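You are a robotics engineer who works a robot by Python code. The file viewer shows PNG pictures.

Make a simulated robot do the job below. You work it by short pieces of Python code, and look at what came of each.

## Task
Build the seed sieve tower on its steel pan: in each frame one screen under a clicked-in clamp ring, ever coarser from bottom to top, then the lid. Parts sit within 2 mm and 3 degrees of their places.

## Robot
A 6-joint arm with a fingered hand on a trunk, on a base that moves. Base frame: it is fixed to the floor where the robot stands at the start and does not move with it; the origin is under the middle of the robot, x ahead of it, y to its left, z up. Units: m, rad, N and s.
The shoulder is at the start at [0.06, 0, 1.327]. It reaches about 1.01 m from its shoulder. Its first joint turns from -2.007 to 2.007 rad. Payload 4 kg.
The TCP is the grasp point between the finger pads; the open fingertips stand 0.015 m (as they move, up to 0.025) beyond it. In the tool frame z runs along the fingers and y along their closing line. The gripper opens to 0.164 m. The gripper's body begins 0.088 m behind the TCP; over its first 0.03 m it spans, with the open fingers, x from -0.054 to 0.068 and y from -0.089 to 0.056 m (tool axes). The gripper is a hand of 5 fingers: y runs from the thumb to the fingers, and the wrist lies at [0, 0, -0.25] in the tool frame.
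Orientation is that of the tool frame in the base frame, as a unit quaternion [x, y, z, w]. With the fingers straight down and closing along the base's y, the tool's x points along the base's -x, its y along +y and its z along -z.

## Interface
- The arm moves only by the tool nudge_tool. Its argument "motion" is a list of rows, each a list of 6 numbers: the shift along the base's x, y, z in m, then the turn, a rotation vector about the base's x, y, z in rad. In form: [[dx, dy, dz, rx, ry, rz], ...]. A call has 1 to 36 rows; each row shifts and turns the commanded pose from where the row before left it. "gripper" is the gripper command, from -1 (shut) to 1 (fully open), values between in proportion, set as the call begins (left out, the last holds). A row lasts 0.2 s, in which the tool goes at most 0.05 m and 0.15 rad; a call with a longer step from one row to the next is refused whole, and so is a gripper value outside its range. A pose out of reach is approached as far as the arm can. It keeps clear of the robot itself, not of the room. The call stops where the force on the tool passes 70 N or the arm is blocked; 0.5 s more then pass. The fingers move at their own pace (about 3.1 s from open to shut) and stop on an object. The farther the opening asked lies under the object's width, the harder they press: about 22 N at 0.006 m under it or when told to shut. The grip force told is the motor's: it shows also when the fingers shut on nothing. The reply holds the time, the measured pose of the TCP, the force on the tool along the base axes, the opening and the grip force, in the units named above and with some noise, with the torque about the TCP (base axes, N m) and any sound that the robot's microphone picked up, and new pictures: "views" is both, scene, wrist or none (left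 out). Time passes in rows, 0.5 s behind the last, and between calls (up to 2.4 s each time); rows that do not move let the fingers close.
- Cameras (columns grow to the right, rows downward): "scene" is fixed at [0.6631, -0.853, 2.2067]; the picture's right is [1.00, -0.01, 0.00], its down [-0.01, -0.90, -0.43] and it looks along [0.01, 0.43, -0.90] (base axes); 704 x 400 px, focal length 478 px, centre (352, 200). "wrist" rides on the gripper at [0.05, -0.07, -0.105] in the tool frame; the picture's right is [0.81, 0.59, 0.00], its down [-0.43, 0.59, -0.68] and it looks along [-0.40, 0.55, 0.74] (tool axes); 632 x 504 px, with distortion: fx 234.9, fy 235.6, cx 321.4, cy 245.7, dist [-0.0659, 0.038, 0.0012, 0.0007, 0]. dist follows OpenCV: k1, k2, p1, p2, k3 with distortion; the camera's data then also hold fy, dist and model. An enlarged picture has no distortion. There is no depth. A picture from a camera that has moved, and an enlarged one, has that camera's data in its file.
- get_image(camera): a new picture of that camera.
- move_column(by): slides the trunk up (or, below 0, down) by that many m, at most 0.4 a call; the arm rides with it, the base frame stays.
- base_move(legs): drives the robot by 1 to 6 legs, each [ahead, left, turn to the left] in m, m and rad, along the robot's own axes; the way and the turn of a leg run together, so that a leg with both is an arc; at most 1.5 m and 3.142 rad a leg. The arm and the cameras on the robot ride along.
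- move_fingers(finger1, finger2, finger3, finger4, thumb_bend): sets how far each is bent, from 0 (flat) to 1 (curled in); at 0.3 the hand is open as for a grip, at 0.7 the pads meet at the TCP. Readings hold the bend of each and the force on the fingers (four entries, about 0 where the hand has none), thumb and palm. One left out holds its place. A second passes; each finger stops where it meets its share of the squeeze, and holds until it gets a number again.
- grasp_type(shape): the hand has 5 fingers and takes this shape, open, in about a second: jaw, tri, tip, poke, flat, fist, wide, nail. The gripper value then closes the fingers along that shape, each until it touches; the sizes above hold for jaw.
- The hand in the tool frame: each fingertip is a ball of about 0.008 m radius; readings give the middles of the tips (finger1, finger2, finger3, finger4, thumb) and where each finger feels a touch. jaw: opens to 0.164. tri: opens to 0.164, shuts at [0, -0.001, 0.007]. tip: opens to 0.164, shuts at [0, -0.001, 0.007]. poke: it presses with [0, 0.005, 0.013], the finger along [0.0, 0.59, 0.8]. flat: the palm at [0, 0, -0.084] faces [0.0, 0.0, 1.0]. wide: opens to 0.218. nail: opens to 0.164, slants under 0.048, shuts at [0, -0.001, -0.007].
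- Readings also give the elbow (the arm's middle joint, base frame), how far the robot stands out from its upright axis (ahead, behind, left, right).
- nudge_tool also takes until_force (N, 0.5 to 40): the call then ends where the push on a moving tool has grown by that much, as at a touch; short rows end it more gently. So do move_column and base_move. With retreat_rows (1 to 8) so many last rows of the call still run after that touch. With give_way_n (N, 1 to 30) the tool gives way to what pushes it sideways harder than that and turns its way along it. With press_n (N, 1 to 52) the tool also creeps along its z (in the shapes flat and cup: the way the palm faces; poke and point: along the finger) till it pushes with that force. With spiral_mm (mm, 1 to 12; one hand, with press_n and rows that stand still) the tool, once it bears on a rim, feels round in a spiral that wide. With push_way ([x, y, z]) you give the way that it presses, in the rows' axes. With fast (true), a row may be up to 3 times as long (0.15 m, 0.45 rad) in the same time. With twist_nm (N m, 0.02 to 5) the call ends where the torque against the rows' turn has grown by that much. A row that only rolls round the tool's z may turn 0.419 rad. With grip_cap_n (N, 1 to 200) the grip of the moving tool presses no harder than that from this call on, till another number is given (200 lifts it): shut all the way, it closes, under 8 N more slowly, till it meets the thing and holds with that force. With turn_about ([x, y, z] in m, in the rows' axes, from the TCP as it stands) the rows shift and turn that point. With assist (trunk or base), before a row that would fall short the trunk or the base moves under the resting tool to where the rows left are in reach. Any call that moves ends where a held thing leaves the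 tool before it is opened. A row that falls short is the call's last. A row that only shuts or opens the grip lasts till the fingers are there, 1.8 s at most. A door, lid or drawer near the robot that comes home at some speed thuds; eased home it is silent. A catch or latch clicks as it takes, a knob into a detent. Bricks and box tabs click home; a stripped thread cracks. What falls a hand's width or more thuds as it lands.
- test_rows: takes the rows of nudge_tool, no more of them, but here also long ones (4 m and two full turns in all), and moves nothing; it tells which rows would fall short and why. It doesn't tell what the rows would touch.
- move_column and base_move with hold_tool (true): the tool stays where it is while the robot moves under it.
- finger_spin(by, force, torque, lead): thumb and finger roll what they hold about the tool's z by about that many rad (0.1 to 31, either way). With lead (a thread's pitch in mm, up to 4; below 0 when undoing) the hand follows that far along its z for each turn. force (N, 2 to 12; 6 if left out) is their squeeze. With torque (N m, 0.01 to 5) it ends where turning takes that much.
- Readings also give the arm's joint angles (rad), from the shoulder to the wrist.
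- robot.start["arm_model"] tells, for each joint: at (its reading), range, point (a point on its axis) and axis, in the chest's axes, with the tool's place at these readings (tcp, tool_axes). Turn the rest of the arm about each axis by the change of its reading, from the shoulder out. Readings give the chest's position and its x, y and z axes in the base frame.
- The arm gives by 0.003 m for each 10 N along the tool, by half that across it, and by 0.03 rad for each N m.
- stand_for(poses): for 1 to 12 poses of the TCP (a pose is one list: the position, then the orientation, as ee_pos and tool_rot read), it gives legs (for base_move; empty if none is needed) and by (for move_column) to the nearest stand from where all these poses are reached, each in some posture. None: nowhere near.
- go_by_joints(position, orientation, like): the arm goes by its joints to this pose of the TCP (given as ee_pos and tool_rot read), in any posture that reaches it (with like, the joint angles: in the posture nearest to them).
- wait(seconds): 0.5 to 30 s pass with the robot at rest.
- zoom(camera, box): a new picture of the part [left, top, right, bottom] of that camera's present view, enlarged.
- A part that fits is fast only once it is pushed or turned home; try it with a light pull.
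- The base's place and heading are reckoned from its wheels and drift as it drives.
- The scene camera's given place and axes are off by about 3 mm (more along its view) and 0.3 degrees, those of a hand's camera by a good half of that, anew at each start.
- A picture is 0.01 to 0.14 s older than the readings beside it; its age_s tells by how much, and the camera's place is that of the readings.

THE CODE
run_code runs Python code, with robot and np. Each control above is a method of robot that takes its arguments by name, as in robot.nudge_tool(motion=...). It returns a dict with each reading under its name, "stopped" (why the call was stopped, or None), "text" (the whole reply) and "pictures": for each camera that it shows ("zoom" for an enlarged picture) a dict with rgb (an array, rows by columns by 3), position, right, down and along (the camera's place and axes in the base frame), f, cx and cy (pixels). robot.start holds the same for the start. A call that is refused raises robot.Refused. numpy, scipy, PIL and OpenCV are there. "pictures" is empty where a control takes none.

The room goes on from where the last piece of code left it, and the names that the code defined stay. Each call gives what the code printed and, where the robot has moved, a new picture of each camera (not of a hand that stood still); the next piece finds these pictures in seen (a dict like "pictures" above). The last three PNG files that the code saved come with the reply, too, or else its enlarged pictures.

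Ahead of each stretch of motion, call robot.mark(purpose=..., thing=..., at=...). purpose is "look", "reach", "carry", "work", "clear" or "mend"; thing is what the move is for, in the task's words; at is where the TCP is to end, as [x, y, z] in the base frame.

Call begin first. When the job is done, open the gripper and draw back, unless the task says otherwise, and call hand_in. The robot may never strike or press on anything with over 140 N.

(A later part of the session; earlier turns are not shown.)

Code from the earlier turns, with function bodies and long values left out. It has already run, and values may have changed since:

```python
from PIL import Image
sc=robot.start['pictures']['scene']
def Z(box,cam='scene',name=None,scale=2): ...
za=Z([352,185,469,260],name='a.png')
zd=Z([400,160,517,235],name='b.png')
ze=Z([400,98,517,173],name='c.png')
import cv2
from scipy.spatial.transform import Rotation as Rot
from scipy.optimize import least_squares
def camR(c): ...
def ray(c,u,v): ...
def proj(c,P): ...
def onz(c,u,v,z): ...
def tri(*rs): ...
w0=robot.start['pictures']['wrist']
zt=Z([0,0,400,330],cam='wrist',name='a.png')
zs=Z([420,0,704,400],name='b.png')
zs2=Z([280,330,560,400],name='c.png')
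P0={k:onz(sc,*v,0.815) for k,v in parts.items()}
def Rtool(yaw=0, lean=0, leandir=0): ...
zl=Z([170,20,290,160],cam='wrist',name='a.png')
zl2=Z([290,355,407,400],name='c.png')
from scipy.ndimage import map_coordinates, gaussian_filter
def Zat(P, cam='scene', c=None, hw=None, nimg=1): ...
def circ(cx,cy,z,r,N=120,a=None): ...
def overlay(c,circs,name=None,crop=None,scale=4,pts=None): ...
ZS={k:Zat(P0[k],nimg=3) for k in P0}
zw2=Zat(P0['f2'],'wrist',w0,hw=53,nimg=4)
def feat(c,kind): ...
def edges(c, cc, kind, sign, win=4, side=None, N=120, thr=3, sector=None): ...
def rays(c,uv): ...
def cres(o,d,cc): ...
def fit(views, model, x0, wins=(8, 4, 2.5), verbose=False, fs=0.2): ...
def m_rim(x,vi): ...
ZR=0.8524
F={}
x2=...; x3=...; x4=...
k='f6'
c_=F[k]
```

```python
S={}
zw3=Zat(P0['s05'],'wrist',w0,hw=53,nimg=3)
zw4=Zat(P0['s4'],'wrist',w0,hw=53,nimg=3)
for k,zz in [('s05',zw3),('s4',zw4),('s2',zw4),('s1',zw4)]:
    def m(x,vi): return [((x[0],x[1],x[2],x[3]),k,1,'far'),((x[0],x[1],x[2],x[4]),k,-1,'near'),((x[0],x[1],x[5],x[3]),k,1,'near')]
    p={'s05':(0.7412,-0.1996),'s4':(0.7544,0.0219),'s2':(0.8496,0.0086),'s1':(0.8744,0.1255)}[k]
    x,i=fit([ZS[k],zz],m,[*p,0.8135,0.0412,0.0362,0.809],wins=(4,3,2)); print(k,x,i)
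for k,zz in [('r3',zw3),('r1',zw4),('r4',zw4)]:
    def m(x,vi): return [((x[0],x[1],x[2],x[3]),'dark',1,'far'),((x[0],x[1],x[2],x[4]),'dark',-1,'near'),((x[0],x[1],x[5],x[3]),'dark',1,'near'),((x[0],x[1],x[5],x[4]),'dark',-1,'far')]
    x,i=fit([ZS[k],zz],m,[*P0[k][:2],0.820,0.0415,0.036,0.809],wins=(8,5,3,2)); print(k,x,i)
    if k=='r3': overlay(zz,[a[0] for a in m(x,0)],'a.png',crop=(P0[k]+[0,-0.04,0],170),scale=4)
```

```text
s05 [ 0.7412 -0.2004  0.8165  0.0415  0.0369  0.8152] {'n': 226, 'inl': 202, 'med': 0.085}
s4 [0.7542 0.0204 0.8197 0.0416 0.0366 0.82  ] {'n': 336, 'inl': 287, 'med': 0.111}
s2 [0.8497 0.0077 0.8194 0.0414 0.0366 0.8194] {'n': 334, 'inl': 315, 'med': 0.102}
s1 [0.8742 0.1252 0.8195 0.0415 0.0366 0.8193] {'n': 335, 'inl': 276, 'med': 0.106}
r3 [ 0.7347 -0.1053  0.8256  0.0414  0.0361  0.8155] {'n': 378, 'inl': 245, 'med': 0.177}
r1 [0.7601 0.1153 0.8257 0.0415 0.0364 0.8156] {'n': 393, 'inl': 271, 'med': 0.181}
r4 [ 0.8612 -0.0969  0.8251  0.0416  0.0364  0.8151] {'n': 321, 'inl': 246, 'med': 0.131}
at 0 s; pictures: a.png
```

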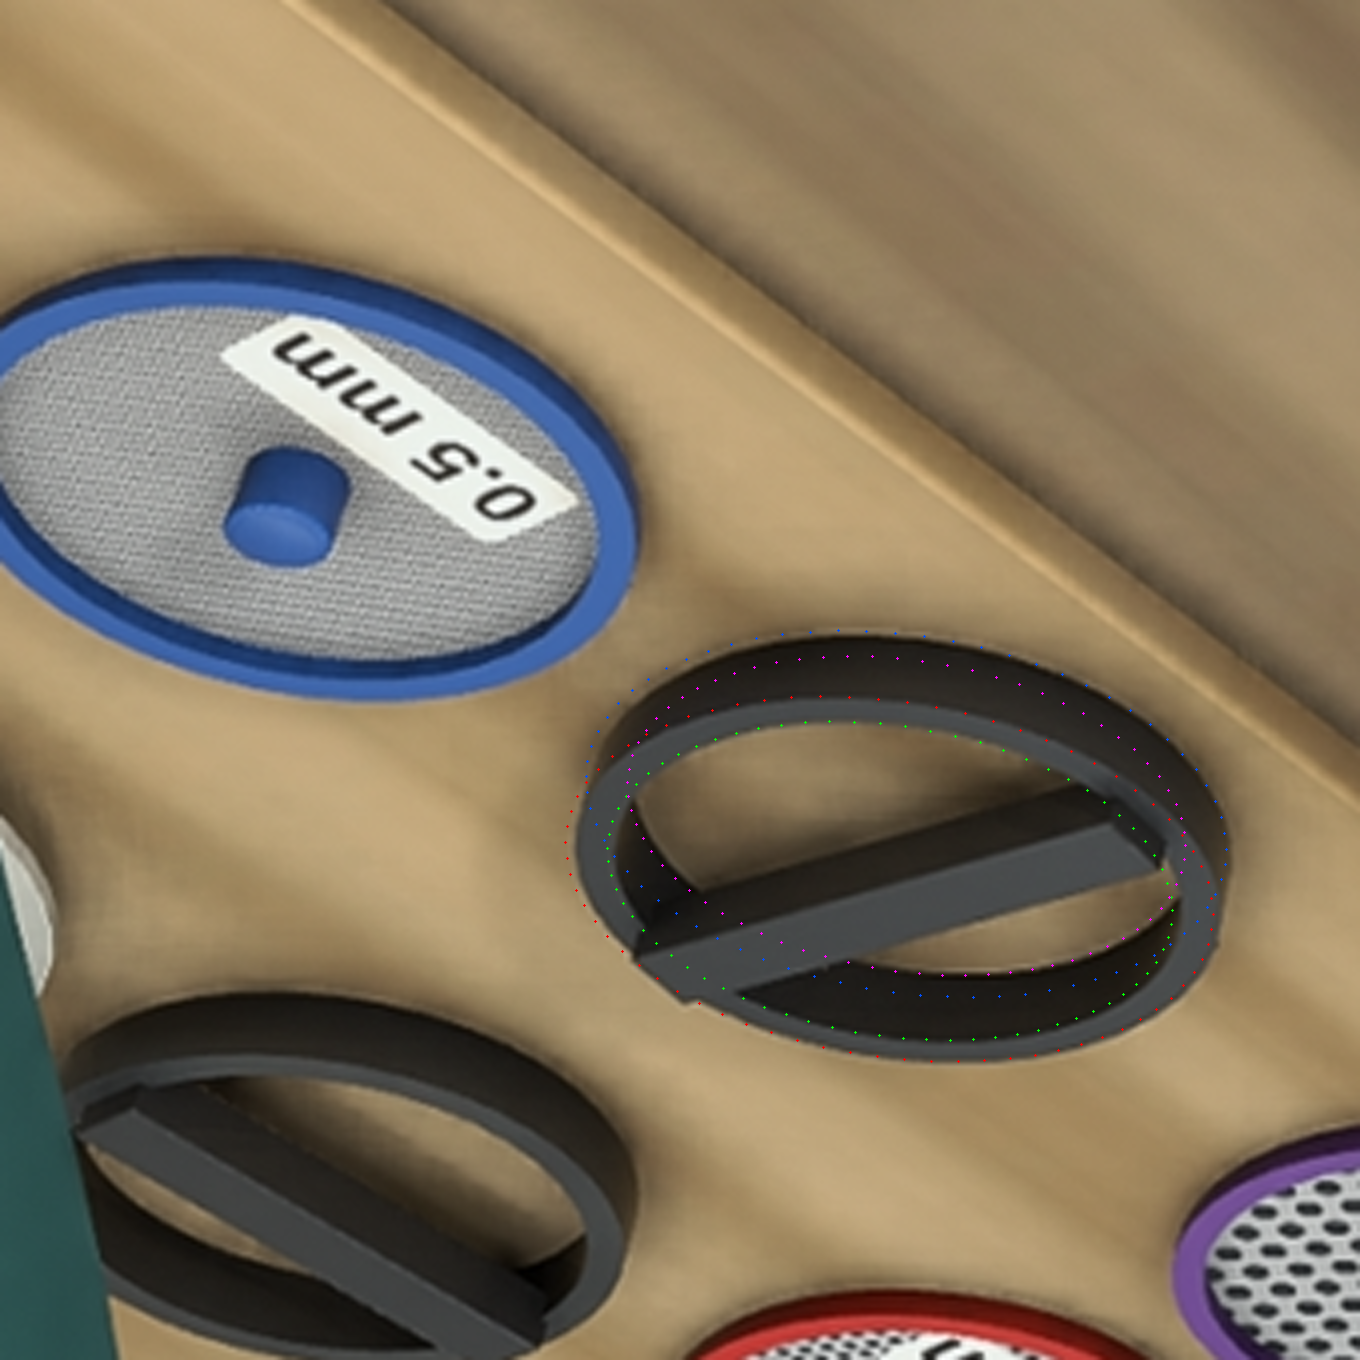

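```python
ZB=0.8152
k='s05'
x,i=fit([zw3],lambda x,vi:[((x[0],x[1],ZB+0.004,x[2]),k,1,'far'),((x[0],x[1],ZB+0.004,x[3]),k,-1,'near')],[0.7412,-0.2004,0.0415,0.0366],wins=(6,3,2)); print(x,i)
cw=x[:2]
y,i=fit([zw3],lambda y,vi:[((*cw,y[0],y[1]),k,1,'far'),((*cw,y[2],y[1]),k,1,'near')],[ZB+0.011,0.0065,ZB+0.001],wins=(4,3,2)); print('knob',y-[ZB,0,ZB],i)
overlay(zw3,[(*cw,ZB+0.004,x[2]),(*cw,ZB+0.004,x[3]),(*cw,y[0],y[1]),(*cw,y[2],y[1]),(*cw,ZB,x[2]),(*cw,y[2],x[3])],'a.png',crop=(np.r_[cw,ZB],100),scale=6)
def m_ring(x,zb,r=0.0415,ri=0.0364): return [((x[0],x[1],zb+0.010,r),'dark',1,'far'),((x[0],x[1],zb+0.010,ri),'dark',-1,'near'),((x[0],x[1],zb,r),'dark',1,'near'),((x[0],x[1],zb,ri),'dark',-1,'far')]
x,i=fit([zw3],lambda x,vi:m_ring(x,ZB,x[2],x[3]),[0.7347,-0.1053,0.0415,0.0364],wins=(5,3,2)); print(x,i)
cr=x[:2]
im=overlay(zw3,[a[0] for a in m_ring(x,ZB,x[2],x[3])],'b.png',crop=(np.r_[cr,ZB+0.005],90),scale=7)
u,v=proj(zw3,np.r_[cr,ZB+0.005])[0]; print(int(u-90),int(v-90))
Rg={}
for k in ['r1','r2','r3','r4','r5','r6']:
    x,i=fit([ZS[k]],lambda x,vi:m_ring(x,ZB,x[2],x[3]),[*(P0[k][:2]-[0.001,0.003]),0.0415,0.0364],wins=(7,4,3,2)); print(k,x,i); Rg[k]=x[:2]
for k in ['s05','s1','s2','s3','s4','s6']:
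    x,i=fit([ZS[k]],lambda x,vi:[((x[0],x[1],ZB+0.004,x[2]),k,1,'far'),((x[0],x[1],ZB+0.004,x[3]),k,-1,'near')],[*(P0[k][:2]-[0.001,0.002]),0.0415,0.0366],wins=(6,4,3,2)); print(k,x,i); S[k]=x[:2]
zw5=Zat(np.array([1.03,-0.63,0.83]),'wrist',w0,hw=53,nimg=2)
overlay(zw5,[],'c.png',scale=2)
```

```text
[ 0.7407 -0.1997  0.0411  0.0366] {'n': 112, 'inl': 112, 'med': 0.025}
knob [0.0096 0.006  0.0007] {'n': 112, 'inl': 110, 'med': 0.024}
[ 0.7347 -0.1041  0.0412  0.0358] {'n': 195, 'inl': 144, 'med': 0.183}
384 251
r1 [0.7601 0.1157 0.0416 0.0364] {'n': 214, 'inl': 165, 'med': 0.119}
r2 [1.0923 0.1095 0.0416 0.0364] {'n': 195, 'inl': 159, 'med': 0.082}
r3 [ 0.7347 -0.1055  0.0416  0.0364] {'n': 200, 'inl': 160, 'med': 0.094}
r4 [ 0.8612 -0.097   0.0416  0.0364] {'n': 205, 'inl': 158, 'med': 0.095}
r5 [ 0.8482 -0.3195  0.0415  0.0363] {'n': 181, 'inl': 155, 'med': 0.084}
r6 [ 1.0699 -0.3323  0.0415  0.0363] {'n': 190, 'inl': 172, 'med': 0.112}
s05 [ 0.7411 -0.2017  0.0414  0.0368] {'n': 113, 'inl': 113, 'med': 0.018}
s1 [0.8742 0.1257 0.0414 0.0368] {'n': 112, 'inl': 112, 'med': 0.021}
s2 [0.8498 0.008  0.0413 0.0368] {'n': 113, 'inl': 113, 'med': 0.032}
s3 [ 1.0918 -0.1087  0.0414  0.0368] {'n': 113, 'inl': 113, 'med': 0.027}
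s4 [0.7543 0.0209 0.0415 0.0368] {'n': 113, 'inl': 113, 'med': 0.034}
s6 [ 0.7346 -0.3132  0.0415  0.0367] {'n': 114, 'inl': 114, 'med': 0.027}
at 0 s; pictures: a.png, b.png, c.png
```

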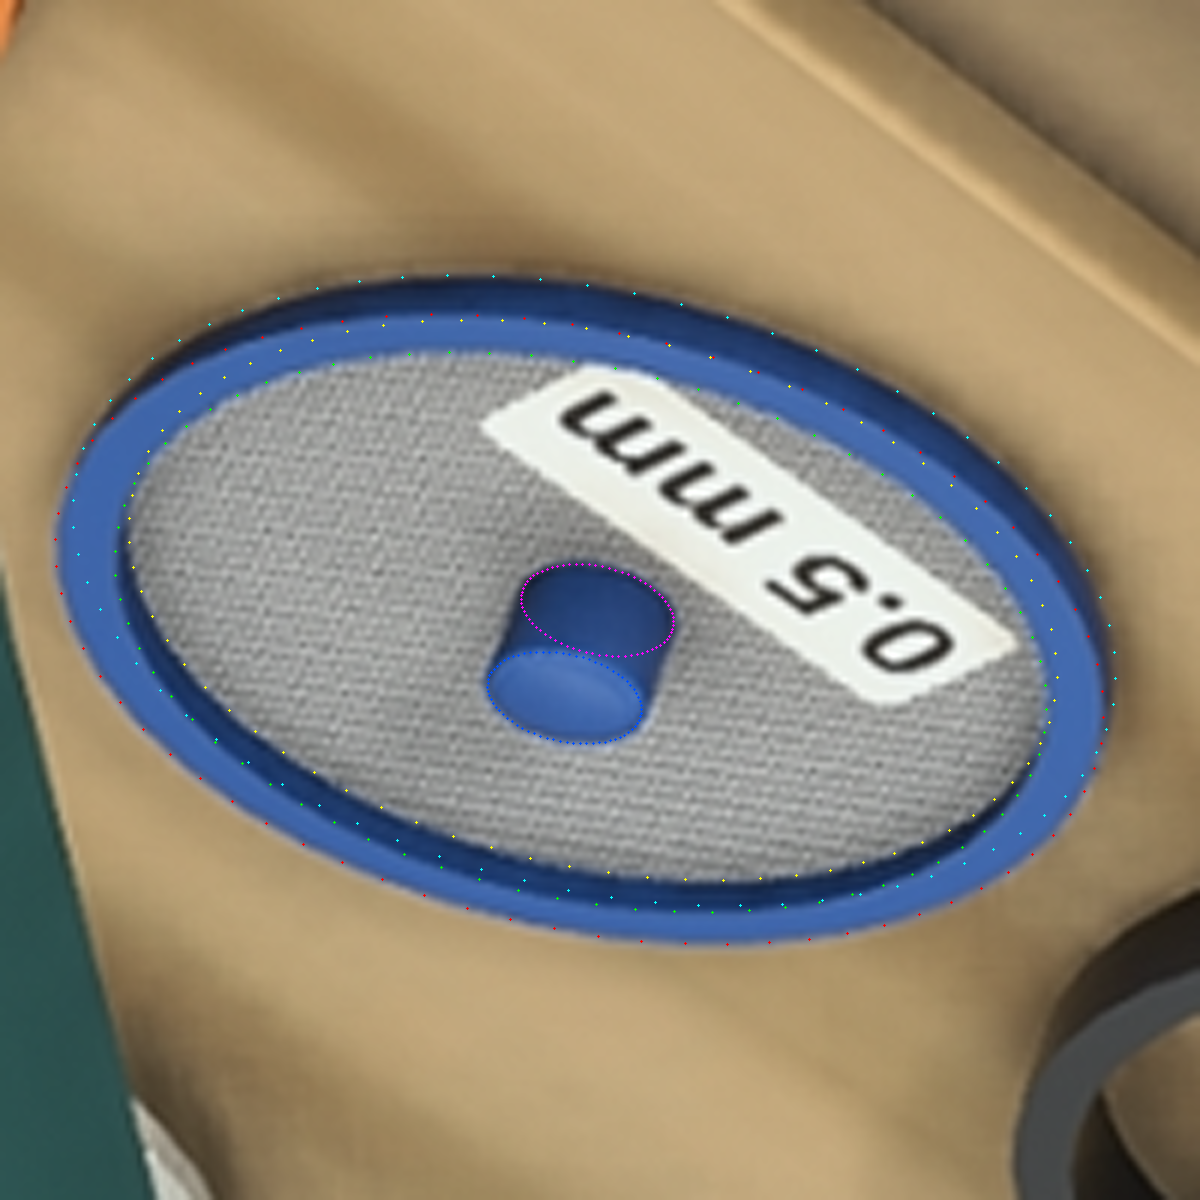

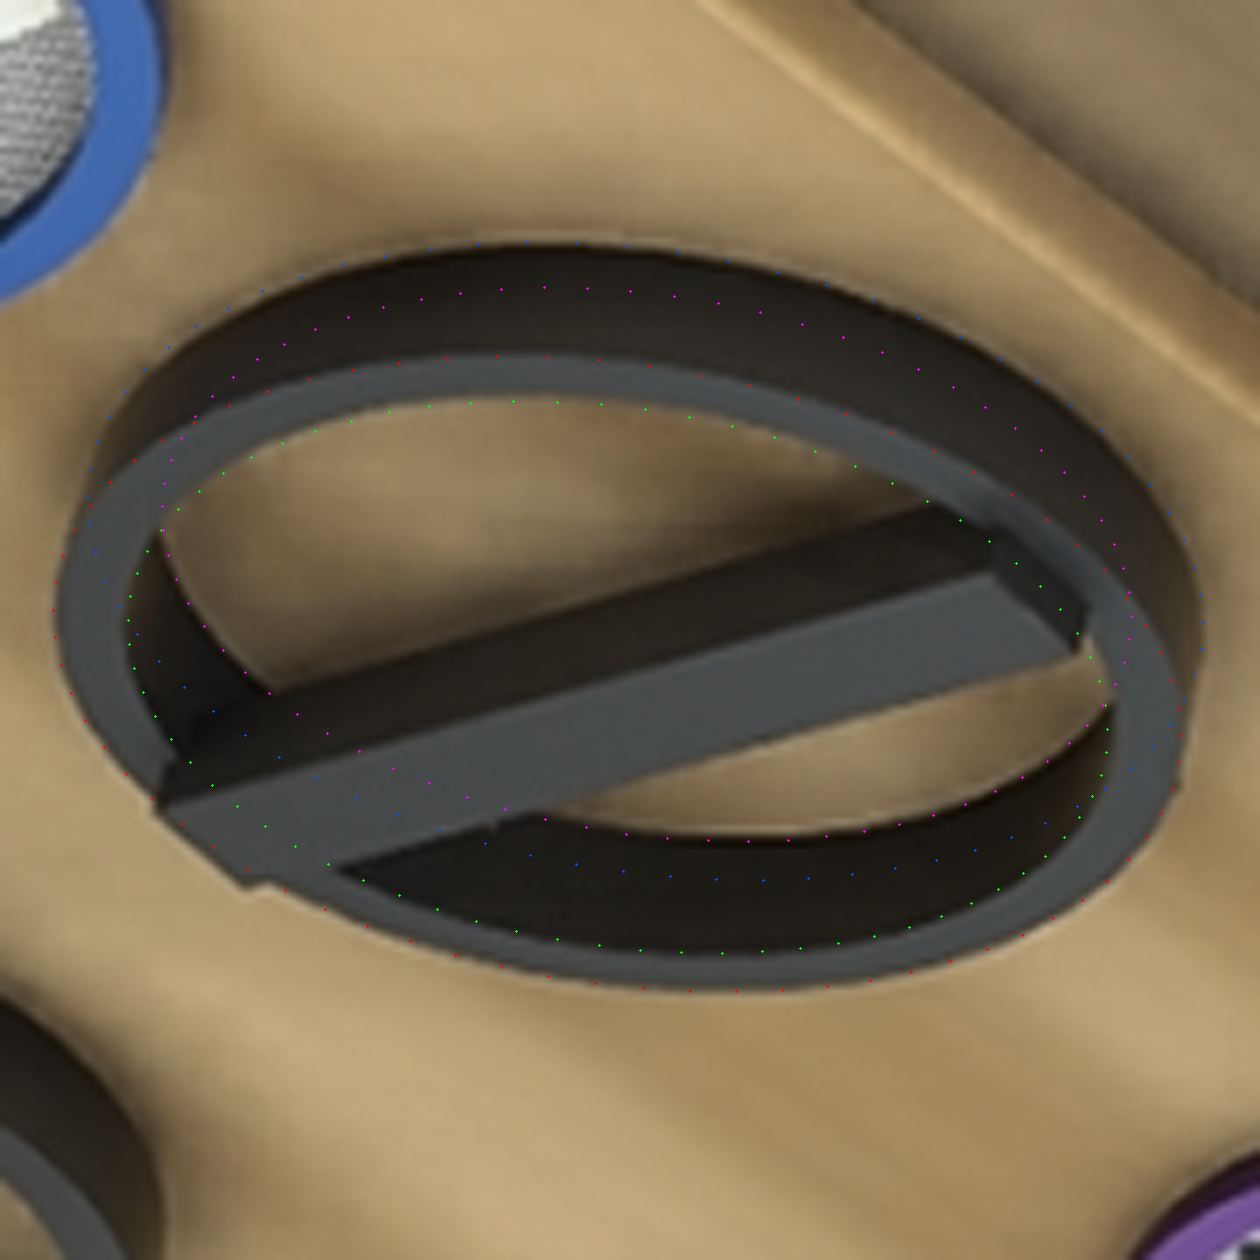

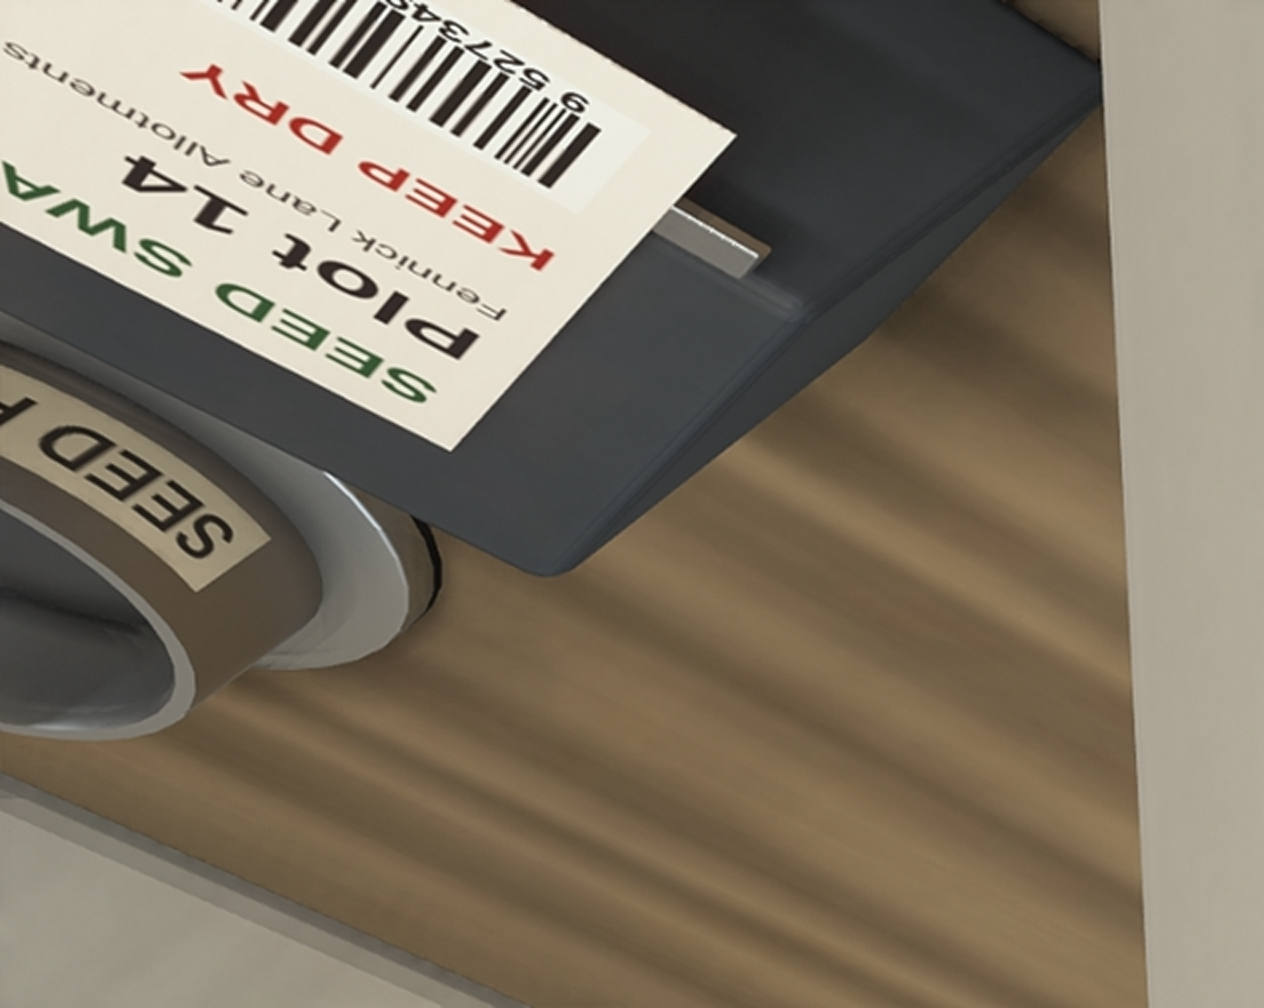

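```python
# pan: rim in both cameras
u,v=proj(ZS['pan'],P0['pan'])[0]; x0,y0=int(u-135),int(v-135)
for zz in (0.83,0.84,0.85): print(zz,onz(ZS['pan'],x0+628/4,y0+482/4,zz))
pp=onz(ZS['pan'],x0+628/4,y0+482/4,0.843)
xp,i=fit([ZS['pan']],lambda x,vi:[((x[0],x[1],0.843,x[2]),'lum',1,'near'),((x[0],x[1],0.843,x[3]),'lum',-1,'far')],[pp[0],pp[1],0.0472,0.044],wins=(4,3,2)); print(xp,i)
o=np.array(ZS['pan']['position'])
def along(z): 
    p=np.array([xp[0],xp[1],0.843]); return o+(p-o)*(z-o[2])/(0.843-o[2])
overlay(zw5,[(*along(z)[:2],z,0.0472) for z in (0.835,0.843,0.85)],'a.png',scale=2)
overlay(ZS['lid'],[],'b.png',crop=(P0['lid']+[0,0,0.01],105),scale=5)
# bench front edge
def line_edge(c,A,B,kind,sign,win=8,N=60):
    p=proj(c,np.linspace(A,B,N)); t=p[-1]-p[0]; t/=np.linalg.norm(t); nn=np.array([t[1],-t[0]])
    f=feat(c,kind); H,W=f.shape; s=np.arange(-win-1,win+1.01,0.25); out=[]
    for pi in p:
        if not(win+3<pi[0]<W-win-3 and win+3<pi[1]<H-win-3): continue
        q=pi[None]+s[:,None]*nn-0.5; v=map_coordinates(f,[q[:,1],q[:,0]],order=1)
        g=v[4:]-v[:-4]; g=abs(g) if sign==0 else sign*g; ss=s[2:-2]; i=np.argmax(g)
        lo,hi=max(0,i-4),min(len(g),i+5); w=np.clip(g[lo:hi]-0.6*g[i],0,None)
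        if g[i]>2: out.append(pi+nn*(ss[lo:hi]@w/w.sum()))
    return np.array(out)
ZT=0.805
pts=[]
for y in (-0.6,-0.35,-0.1,0.15,0.4):
    x=0.5256+(y+0.7029)*0.066
    c=Zat(np.array([x,y,ZT])); uv=line_edge(c,[x-0.005,y-0.08,ZT],[x+0.005,y+0.08,ZT],'s6',0,win=14)
    Q=np.array([onz(c,*a,ZT) for a in uv]); pts.append(Q); print(Q.mean(0),np.polyfit(Q[:,1],Q[:,0],1))
Q=np.concatenate(pts); EDGE=np.polyfit(Q[:,1],Q[:,0],1); print(EDGE,np.degrees(np.arctan(EDGE[0])))
zq=Z([0,0,130,104],cam='wrist',name='c.png')
```

```text
0.83 [ 1.0385 -0.6249  0.83  ]
0.84 [ 1.0358 -0.6266  0.84  ]
0.85 [ 1.033  -0.6282  0.85  ]
[ 1.0349 -0.6265  0.0469  0.0438] {'n': 112, 'inl': 100, 'med': 0.036}
[ 0.5272 -0.5995  0.805 ] [0.0801 0.5752]
[ 0.5473 -0.3498  0.805 ] [0.0809 0.5756]
[ 0.5675 -0.1002  0.805 ] [0.0823 0.5758]
[0.5877 0.1493 0.805 ] [0.0793 0.5759]
[0.6072 0.3989 0.805 ] [0.0712 0.5788]
[0.0802 0.5754] 4.587463816621808
at 0 s; pictures: a.png, b.png, c.png
```

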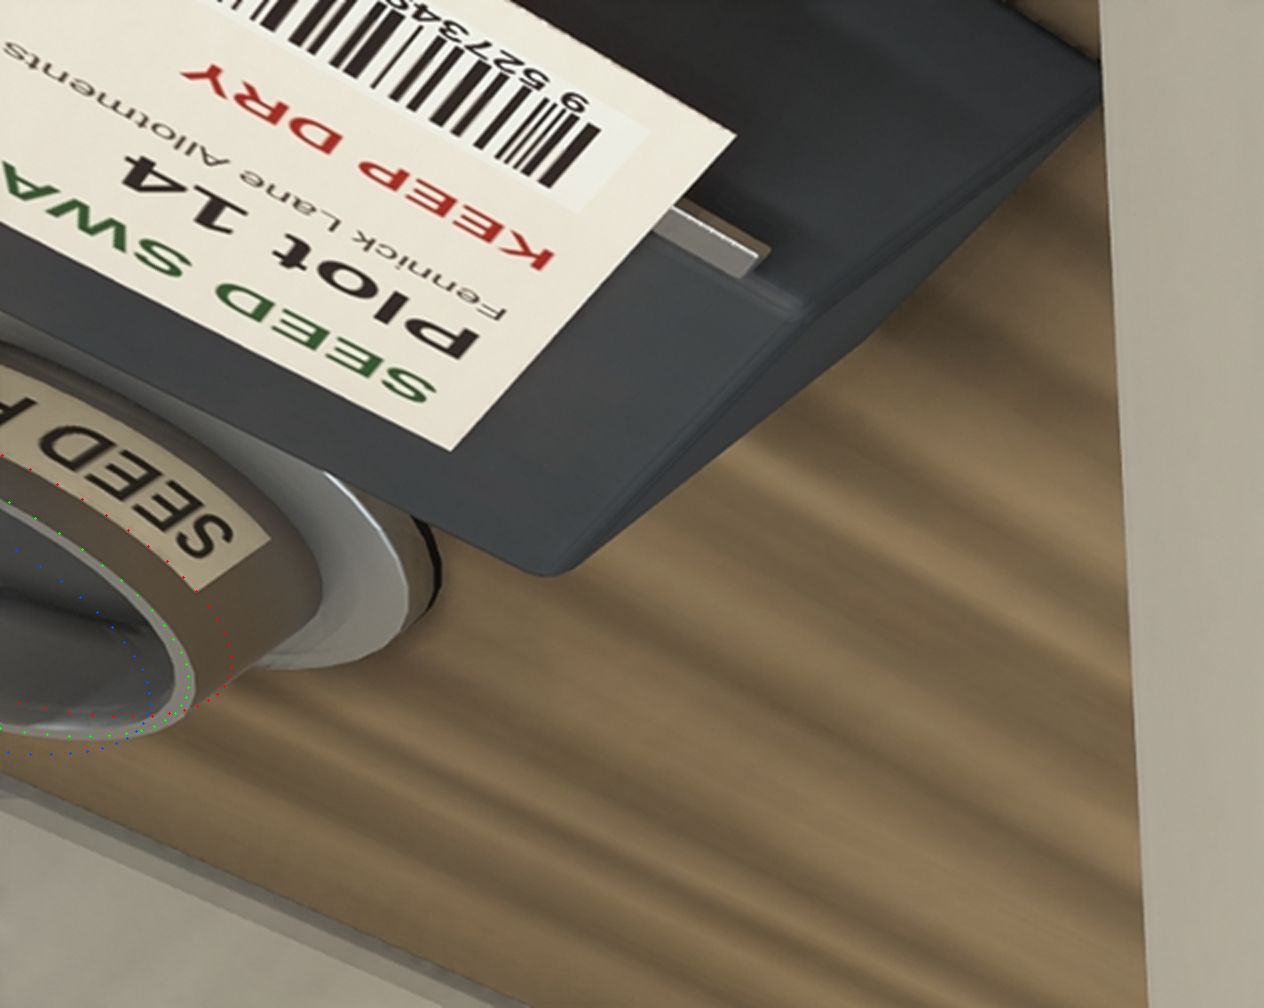

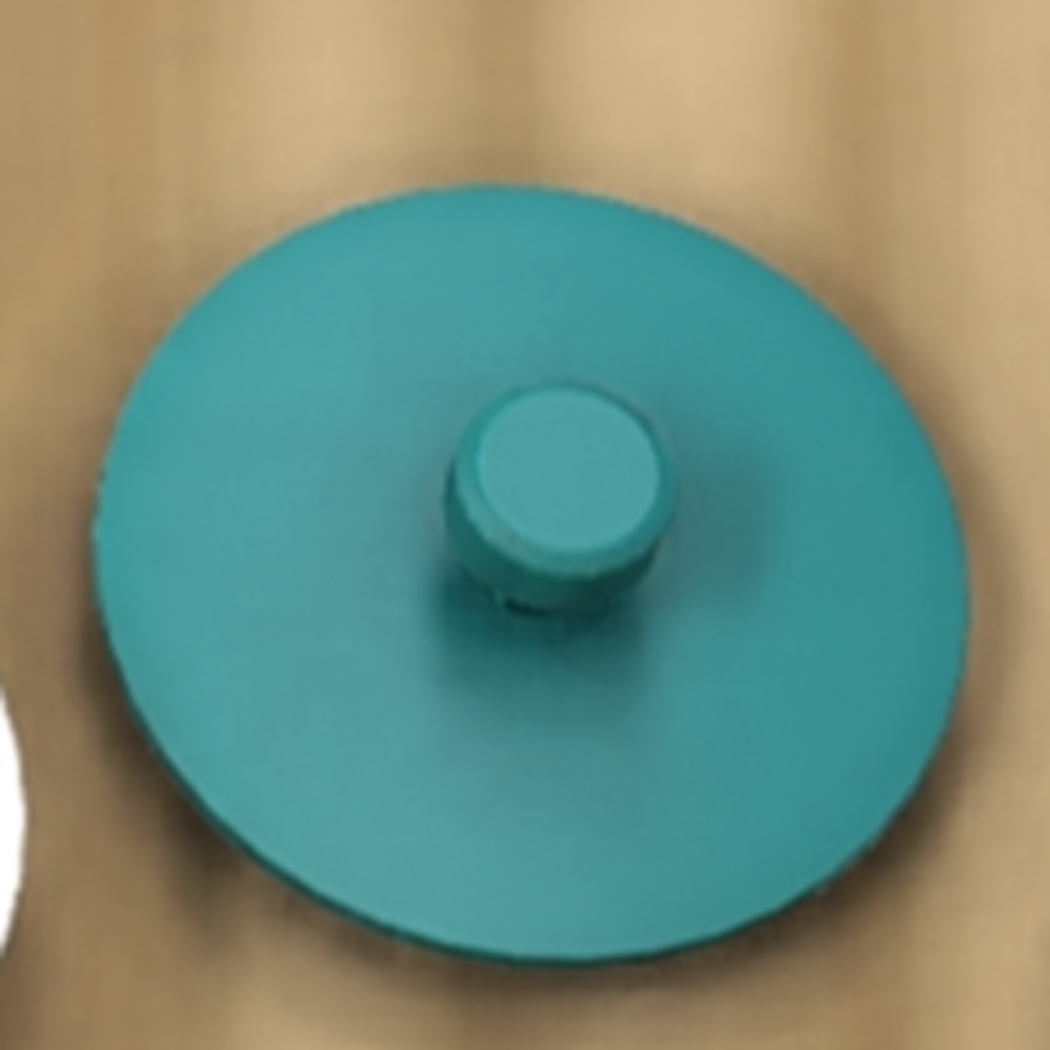

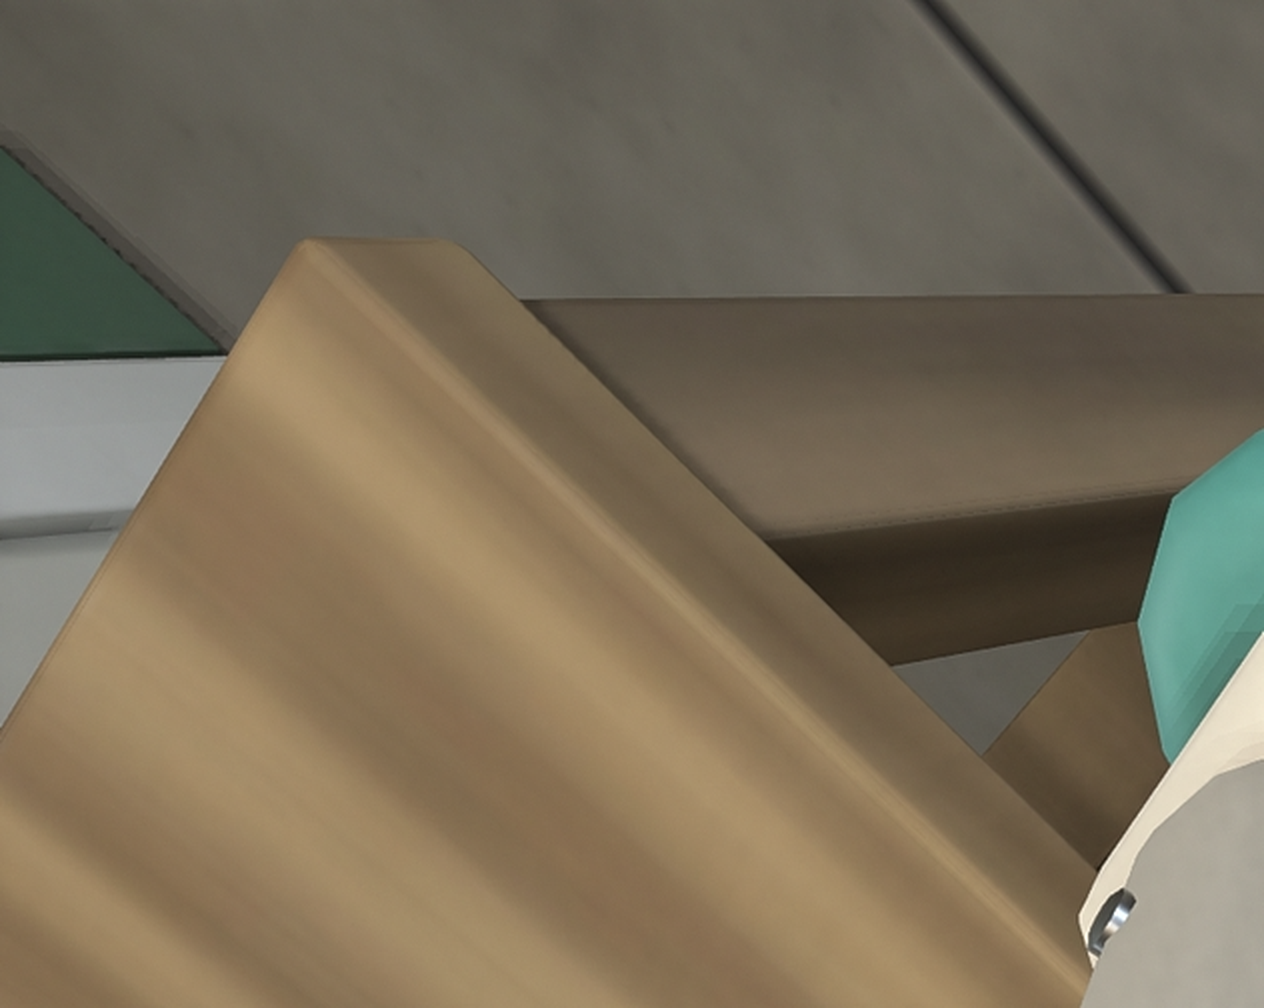

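```python
TH=-np.arctan(0.0802); U=np.array([np.cos(TH),np.sin(TH),0]); V=np.array([-np.sin(TH),np.cos(TH),0]); O=np.array([0.5754,0,0])
uv_=lambda p:np.round([(np.r_[p[:2],0]-O)@U,(np.r_[p[:2],0]-O)@V],4)
print('door',uv_(onz(zq,0,148/2,0)),uv_(onz(zq,225/2,352/2,0)))
print('table back near',uv_(onz(zs2,1288/2,737/2,ZT)),'wrist',uv_(onz(zw5,0,772/2,ZT)),uv_(onz(zw5,500/2,1005/2,ZT)))
print('leg',uv_(onz(zl,628/2,188/2,0)),uv_(onz(zl,585/2,121/2,0)),uv_(onz(zl2,357/2,683/2,0)),'far leg',uv_(onz(zt,1143/2,803/2,0)))
for zz in (0.03,0.06,0.1): print('low shelf',zz,uv_(onz(zl,603/2,195/2,zz)),uv_(onz(zl,1185/2,1005/2,zz)))
for uw in (0.655,0.665,0.68):
    o,d=ray(zs,1327/2,663/2); t=((O+U*uw-o)@U)/(d@U); P=o+t*d
    print(uw,'shelf back',P,'front',uv_(onz(zs,1052/2,648/2,P[2])),uv_(onz(zs,1000/2,0,P[2])))
print('label corner',tri(ray(zw5,453/2,451/2),ray(zs2,682/2,355/2)),tri(ray(zw5,738/2,134/2),ray(zs2,471/2,351/2)))
for p in [(471,351),(471,494),(735,560),(727,320)]: print(onz(zs2,p[0]/2,p[1]/2,0.90))
xl,i=fit([ZS['lid']],lambda x,vi:[((x[0],x[1],ZB+0.009,x[2]),'lid',1,'far')],[*P0['lid'][:2]-[0.002,0.003],0.047],wins=(8,4,2)); print('lid',xl,i)
u,v=proj(ZS['lid'],P0['lid']+[0,0,0.01])[0]; x0,y0=int(u-105),int(v-105)
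for zz in (0.84,0.85): print(zz,onz(ZS['lid'],x0+568/5,y0+468/5,zz))
for k in F: print(k,uv_(F[k]))
for k in S: print(k,uv_(S[k]))
for k in Rg: print(k,uv_(Rg[k]))
print('pan',uv_(xp[:2]),'lid',uv_(xl[:2]))
# bar directions
def bar_dir(c,p,zb):
    best=None; f=feat(c,'dark')
    sc_=[]
    A=np.radians(np.arange(0,180,0.5))
    for a in A:
        d=np.array([np.cos(a),np.sin(a),0]); m=np.array([-d[1],d[0],0])
        P=np.array([np.r_[p,zb+0.011]+d*s+m*w for s in np.linspace(-0.032,0.032,17) for w in np.linspace(-0.008,0.008,9)])
        q=proj(c,P)-0.5; sc_.append(map_coordinates(f,[q[:,1],q[:,0]],order=1).mean())
    sc_=gaussian_filter(np.array(sc_),6,mode='wrap'); return A[np.argmax(sc_)]
BD={k:bar_dir(ZS[k],Rg[k],ZB) for k in Rg}; print({k:round(np.degrees(v),1) for k,v in BD.items()})
zsh=Z([560,290,704,372],name='a.png')
zba=Z([130,160,340,300],name='b.png')
```

```text
door [ 0.6769 -1.1545] [ 0.6765 -1.0825]
table back near [ 0.6519 -0.7077] wrist [ 0.6484 -0.5584] [ 0.6544 -0.4619]
leg [ 0.0094 -0.6645] [ 0.0086 -0.6971] [ 0.0068 -0.703 ] far leg [0.0166 0.8306]
low shelf 0.03 [ 0.0154 -0.6656] [-0.007  -0.1134]
low shelf 0.06 [ 0.0069 -0.6614] [-0.0149 -0.123 ]
low shelf 0.1 [-0.0044 -0.6558] [-0.0255 -0.1358]
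0.655 shelf back [ 1.1751 -0.716   1.408 ] front [ 0.4314 -0.6686] [0.4383 0.0744]
0.665 shelf back [ 1.1853 -0.7133  1.392 ] front [ 0.437  -0.6651] [0.444  0.0927]
0.68 shelf back [ 1.2007 -0.7092  1.368 ] front [ 0.4452 -0.6598] [0.4525 0.1203]
label corner (array([ 0.8439, -0.5609,  0.877 ]), [0.0007, 0.0007]) (array([ 0.7277, -0.5563,  0.8767]), [0.0014, 0.0014])
[ 0.7262 -0.5629  0.9   ]
[ 0.7237 -0.6384  0.9   ]
[ 0.8607 -0.6739  0.9   ]
[ 0.8664 -0.5479  0.9   ]
lid [ 0.9762 -0.1587  0.0467] {'n': 59, 'inl': 59, 'med': 0.023}
0.84 [ 0.9777 -0.1547  0.84  ]
0.85 [ 0.9754 -0.1598  0.85  ]
f1 [0.4015 0.152 ]
f2 [0.39   0.0281]
f3 [0.5176 0.0431]
f4 [ 0.3063 -0.1743]
f5 [ 0.5224 -0.1801]
f6 [ 0.411  -0.2942]
s05 [ 0.1813 -0.1878]
s1 [0.2878 0.1492]
s2 [0.2729 0.03  ]
s3 [ 0.5234 -0.0671]
s4 [0.1766 0.0351]
s6 [ 0.1837 -0.2994]
r1 [0.1749 0.1301]
r2 [0.5065 0.1505]
r3 [ 0.1672 -0.0924]
r4 [ 0.2927 -0.0738]
r5 [ 0.2975 -0.2967]
r6 [ 0.5195 -0.2917]
pan [ 0.5081 -0.5878] lid [ 0.4122 -0.1261]
{'r1': np.float64(82.0), 'r2': np.float64(6.0), 'r3': np.float64(170.0), 'r4': np.float64(85.5), 'r5': np.float64(86.5), 'r6': np.float64(73.5)}
at 0 s; pictures: a.png, b.png
```

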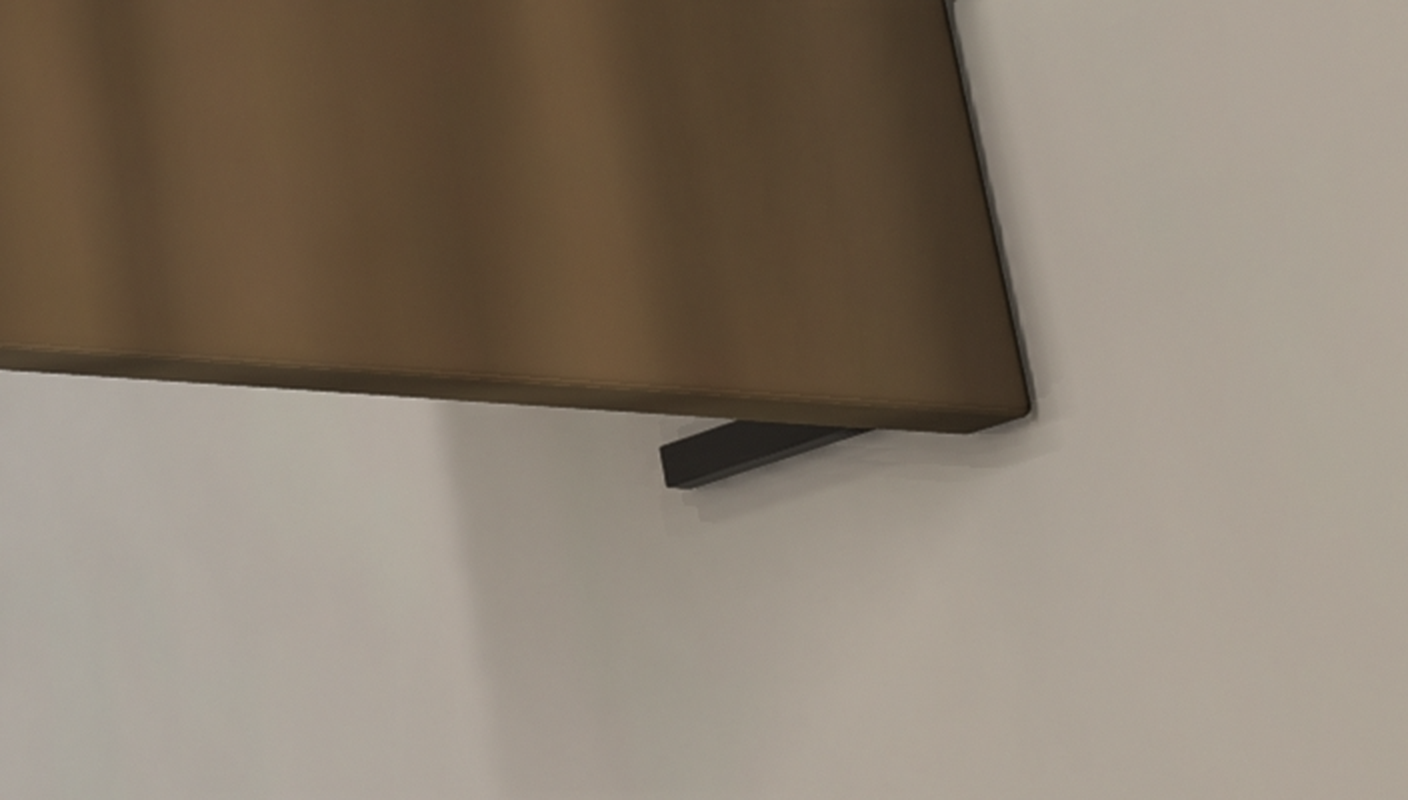

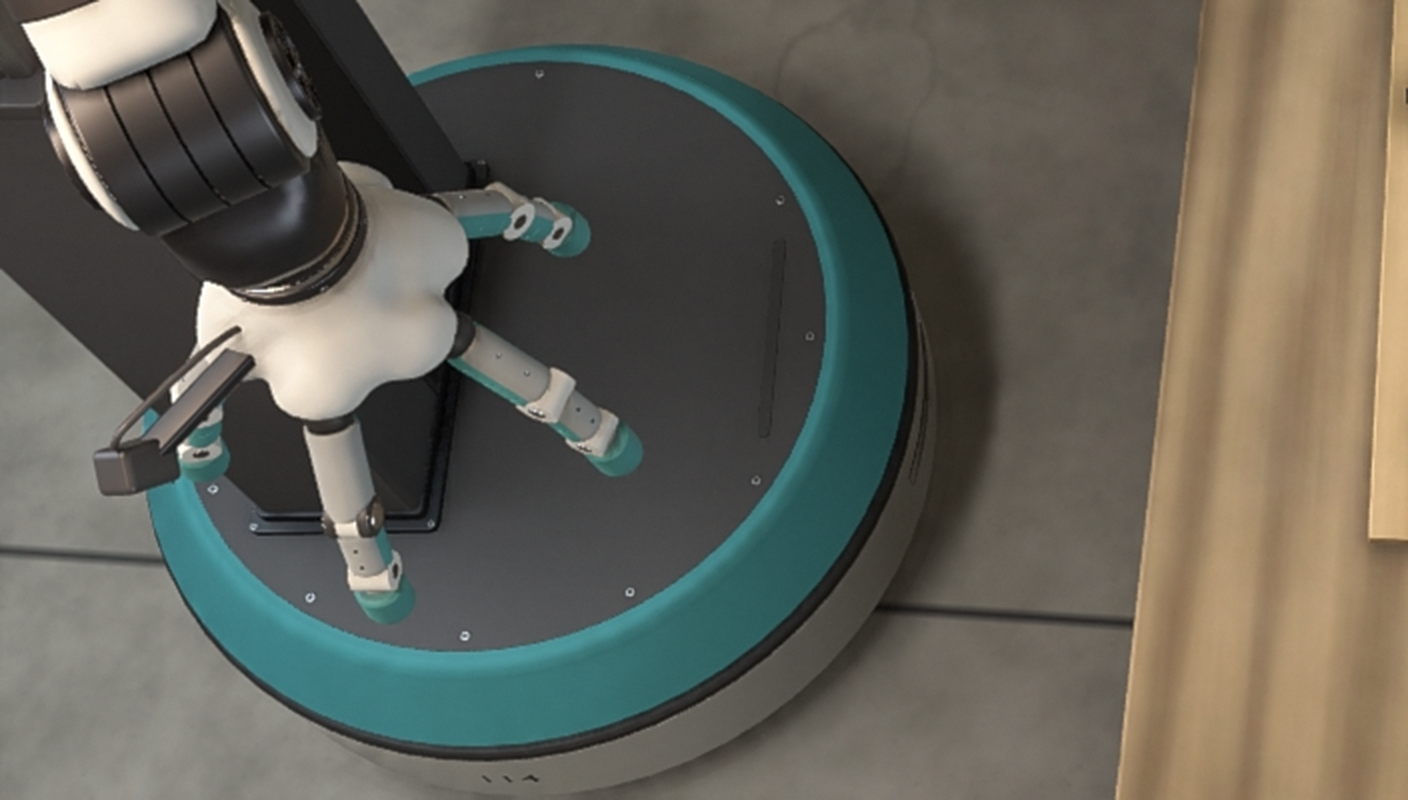

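```python
from scipy.spatial.transform import Slerp
for zz in (0.02,0.04,0.06): print('low shelf',zz,uv_(onz(zl,603/2,195/2,zz)),uv_(onz(zl,1115/2,955/2,zz)))
LOG=[]
class St: pass
st=St(); st.r=robot.start; st.p=np.array(robot.start['ee_pos']); st.R=Rot.from_quat(robot.start['tool_rot'])
def upd(r,show=True):
    st.r=r; LOG.append({k:v for k,v in r.items() if k!='pictures'})
    if show:
        R=Rot.from_quat(r['tool_rot'])
        print('t',r['t'],'stop',r['stopped'],'ee',r['ee_pos'],'err mm',np.round((np.array(r['ee_pos'])-st.p)*1000,1),'rot err deg',np.round(np.degrees((R*st.R.inv()).as_rotvec()),2),'F',r['force'],'T',r['ft_torque'],'w',r['grip_width'],'gf',r['grip_force'],'ff',r['finger forces'])
        known=('t:','ee_pos','tool_rot','force:','ft_torque','grip_width','grip_force','shape','bend','finger forces','fingertips','joint angles','elbow','trunk travel','robot x','stands out','chest')
        ex=[l for l in r['text'].split('\n') if not l.startswith(known)]
        if ex: print('   ',' | '.join(ex))
    return r
def Rt(thumb,lean=0,ldir=0):
    # degrees: azimuth of the thumb side, lean angle, azimuth the fingers lean to
    return Rtool(np.radians(thumb+90),np.radians(lean),np.radians(ldir))
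def rows_to(poses,p0=None,R0=None):
    p0=st.p if p0 is None else p0; R0=st.R if R0 is None else R0; rows=[]
    for p,R in poses:
        rows.append([float(a) for a in np.r_[p-p0,(R*R0.inv()).as_rotvec()]]); p0,R0=p,R
    return rows
def line(p1,R1=None,step=0.04,rstep=0.13,p0=None,R0=None,ease=False):
    p0=st.p if p0 is None else p0; R0=st.R if R0 is None else R0; R1=R0 if R1 is None else R1; p1=np.array(p1,float)
    rv=(R1*R0.inv()).as_rotvec(); n=max(1,int(np.ceil(max(np.linalg.norm(p1-p0)/step,np.linalg.norm(rv)/rstep))))
    return [(p0+(p1-p0)*s,Rot.from_rotvec(rv*s)*R0) for s in np.arange(1,n+1)/n]
def go(poses,show=True,**kw):
    rows=rows_to(poses)
    r=robot.nudge_tool(motion=rows,**kw)
    st.p,st.R=np.array(poses[-1][0]),poses[-1][1]
    return upd(r,show)
robot.mark(purpose='reach',thing='0.5 mm screen',at=[0.741,-0.202,0.834])
r=upd(robot.grasp_type(shape='tri')); print(r['fingertips'],r['bend'])
r=go(line([0.31,-0.33,1.135],Rt(-100,13,10)),gripper=-0.72,views='wrist')
print(r['text'])
```

```text
low shelf 0.02 [ 0.0182 -0.667 ] [ 0.0191 -0.1686]
low shelf 0.04 [ 0.0125 -0.6642] [ 0.0134 -0.174 ]
low shelf 0.06 [ 0.0069 -0.6614] [ 0.0077 -0.1795]
t 0.9 stop None ee [0.2598, -0.4024, 1.1277] err mm [-0.1 -0.3 -0.3] rot err deg [0.11 0.11 0.  ] F [-0.4, 0.6, -0.3] T [0.03, -0.03, -0.01] w 0.1639 gf 0.1 ff [0.1, 0.1, 0.1, 0.1, 0.0, 0.0]
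[[0.1115, -0.0361, -0.0094], [0.053, 0.073, 0.0071], [-0.0535, 0.0724, 0.0069], [-0.1112, -0.0357, -0.0093], [-0.0007, -0.0901, 0.0077]] [0.0, 0.3, 0.3, 0.0, 0.21]
t 2.0 stop None ee [0.3117, -0.3275, 1.136] err mm [1.7 2.5 1. ] rot err deg [-0.23  0.29 -0.06] F [-0.3, -0.3, -0.6] T [0.0, -0.01, -0.02] w 0.1225 gf 0.0 ff [0.1, 0.0, 0.1, 0.1, 0.0, 0.0]
    joints allow a turn about the tool's z of: [5.76, -0.175]
t: 2.0
ee_pos: [0.3117, -0.3275, 1.136]
tool_rot: [0.087, 0.99, 0.027, 0.107]
force: [-0.3, -0.3, -0.6]
ft_torque: [0.0, -0.01, -0.02]
grip_width: 0.1225
grip_force: 0.0
shape: tri
bend: [0.0, 0.43, 0.43, 0.0, 0.38]
finger forces: [0.1, 0.0, 0.1, 0.1, 0.0, 0.0]
fingertips: [[0.1122, -0.0354, -0.0112], [0.0379, 0.0502, 0.0076], [-0.0379, 0.0513, 0.007], [-0.1127, -0.036, -0.0112], [0.0002, -0.0697, 0.0076]]
joint angles: [1.044, 0.183, 0.0, 2.267, 0.353, 0.639, -2.717]
elbow: [0.1117, -0.0867, 1.6635]
joints allow a turn about the tool's z of: [5.76, -0.175]
trunk travel left (down, up): [-0.855, 0.135]
robot x, y, heading: [-0.001, -0.0028, 0.001]
stands out: [0.425, 0.308, 0.308, 0.421]
chest position: [0.0014, -0.0003, 1.3264]
chest axes: [[1.0, -0.0001, -0.0003], [0.0001, 1.0, 0.0001], [0.0003, -0.0001, 1.0]]
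at 2 s; pictures: scene, wrist
```

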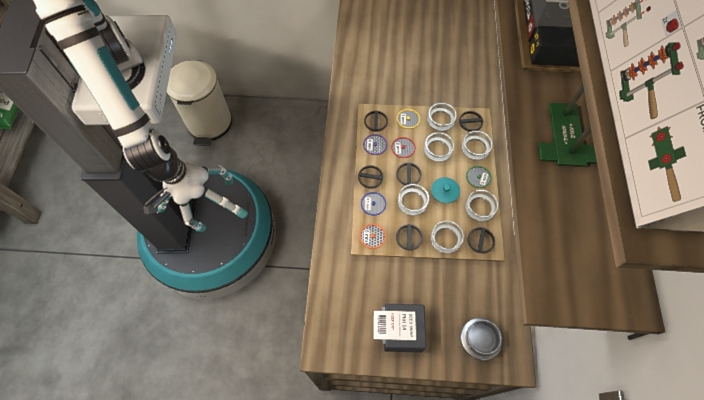

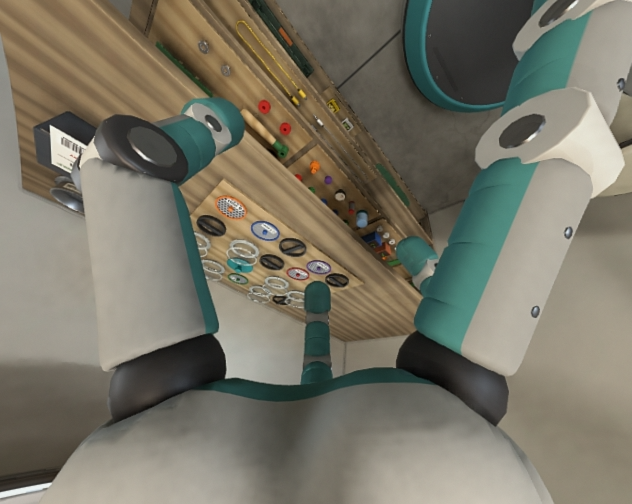

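```python
g=robot.get_image(camera='wrist'); w1=g['pictures']['wrist']; print(g.keys()); print(g['text'])
zu=Z([0,380,155,504],cam='wrist',name='a.png'); print({k:v for k,v in zu.items() if k!='rgb'})
zu2=Z([0,60,130,230],cam='wrist',name='b.png')
zu3=Z([470,380,632,504],cam='wrist',name='c.png')
```

```text
dict_keys(['stopped', 'text', 'taken', 'pictures'])
taken
{'position': array([ 0.2299, -0.3916,  1.2223]), 'right': array([-0.6817,  0.7209, -0.1249]), 'down': array([0.3664, 0.4842, 0.7946]), 'along': array([ 0.6333,  0.4958, -0.5942]), 'f': 930.0, 'cx': 1266.1, 'cy': -513.8, 'age_s': 0.043}
at 4 s; pictures: a.png, b.png, c.png
```

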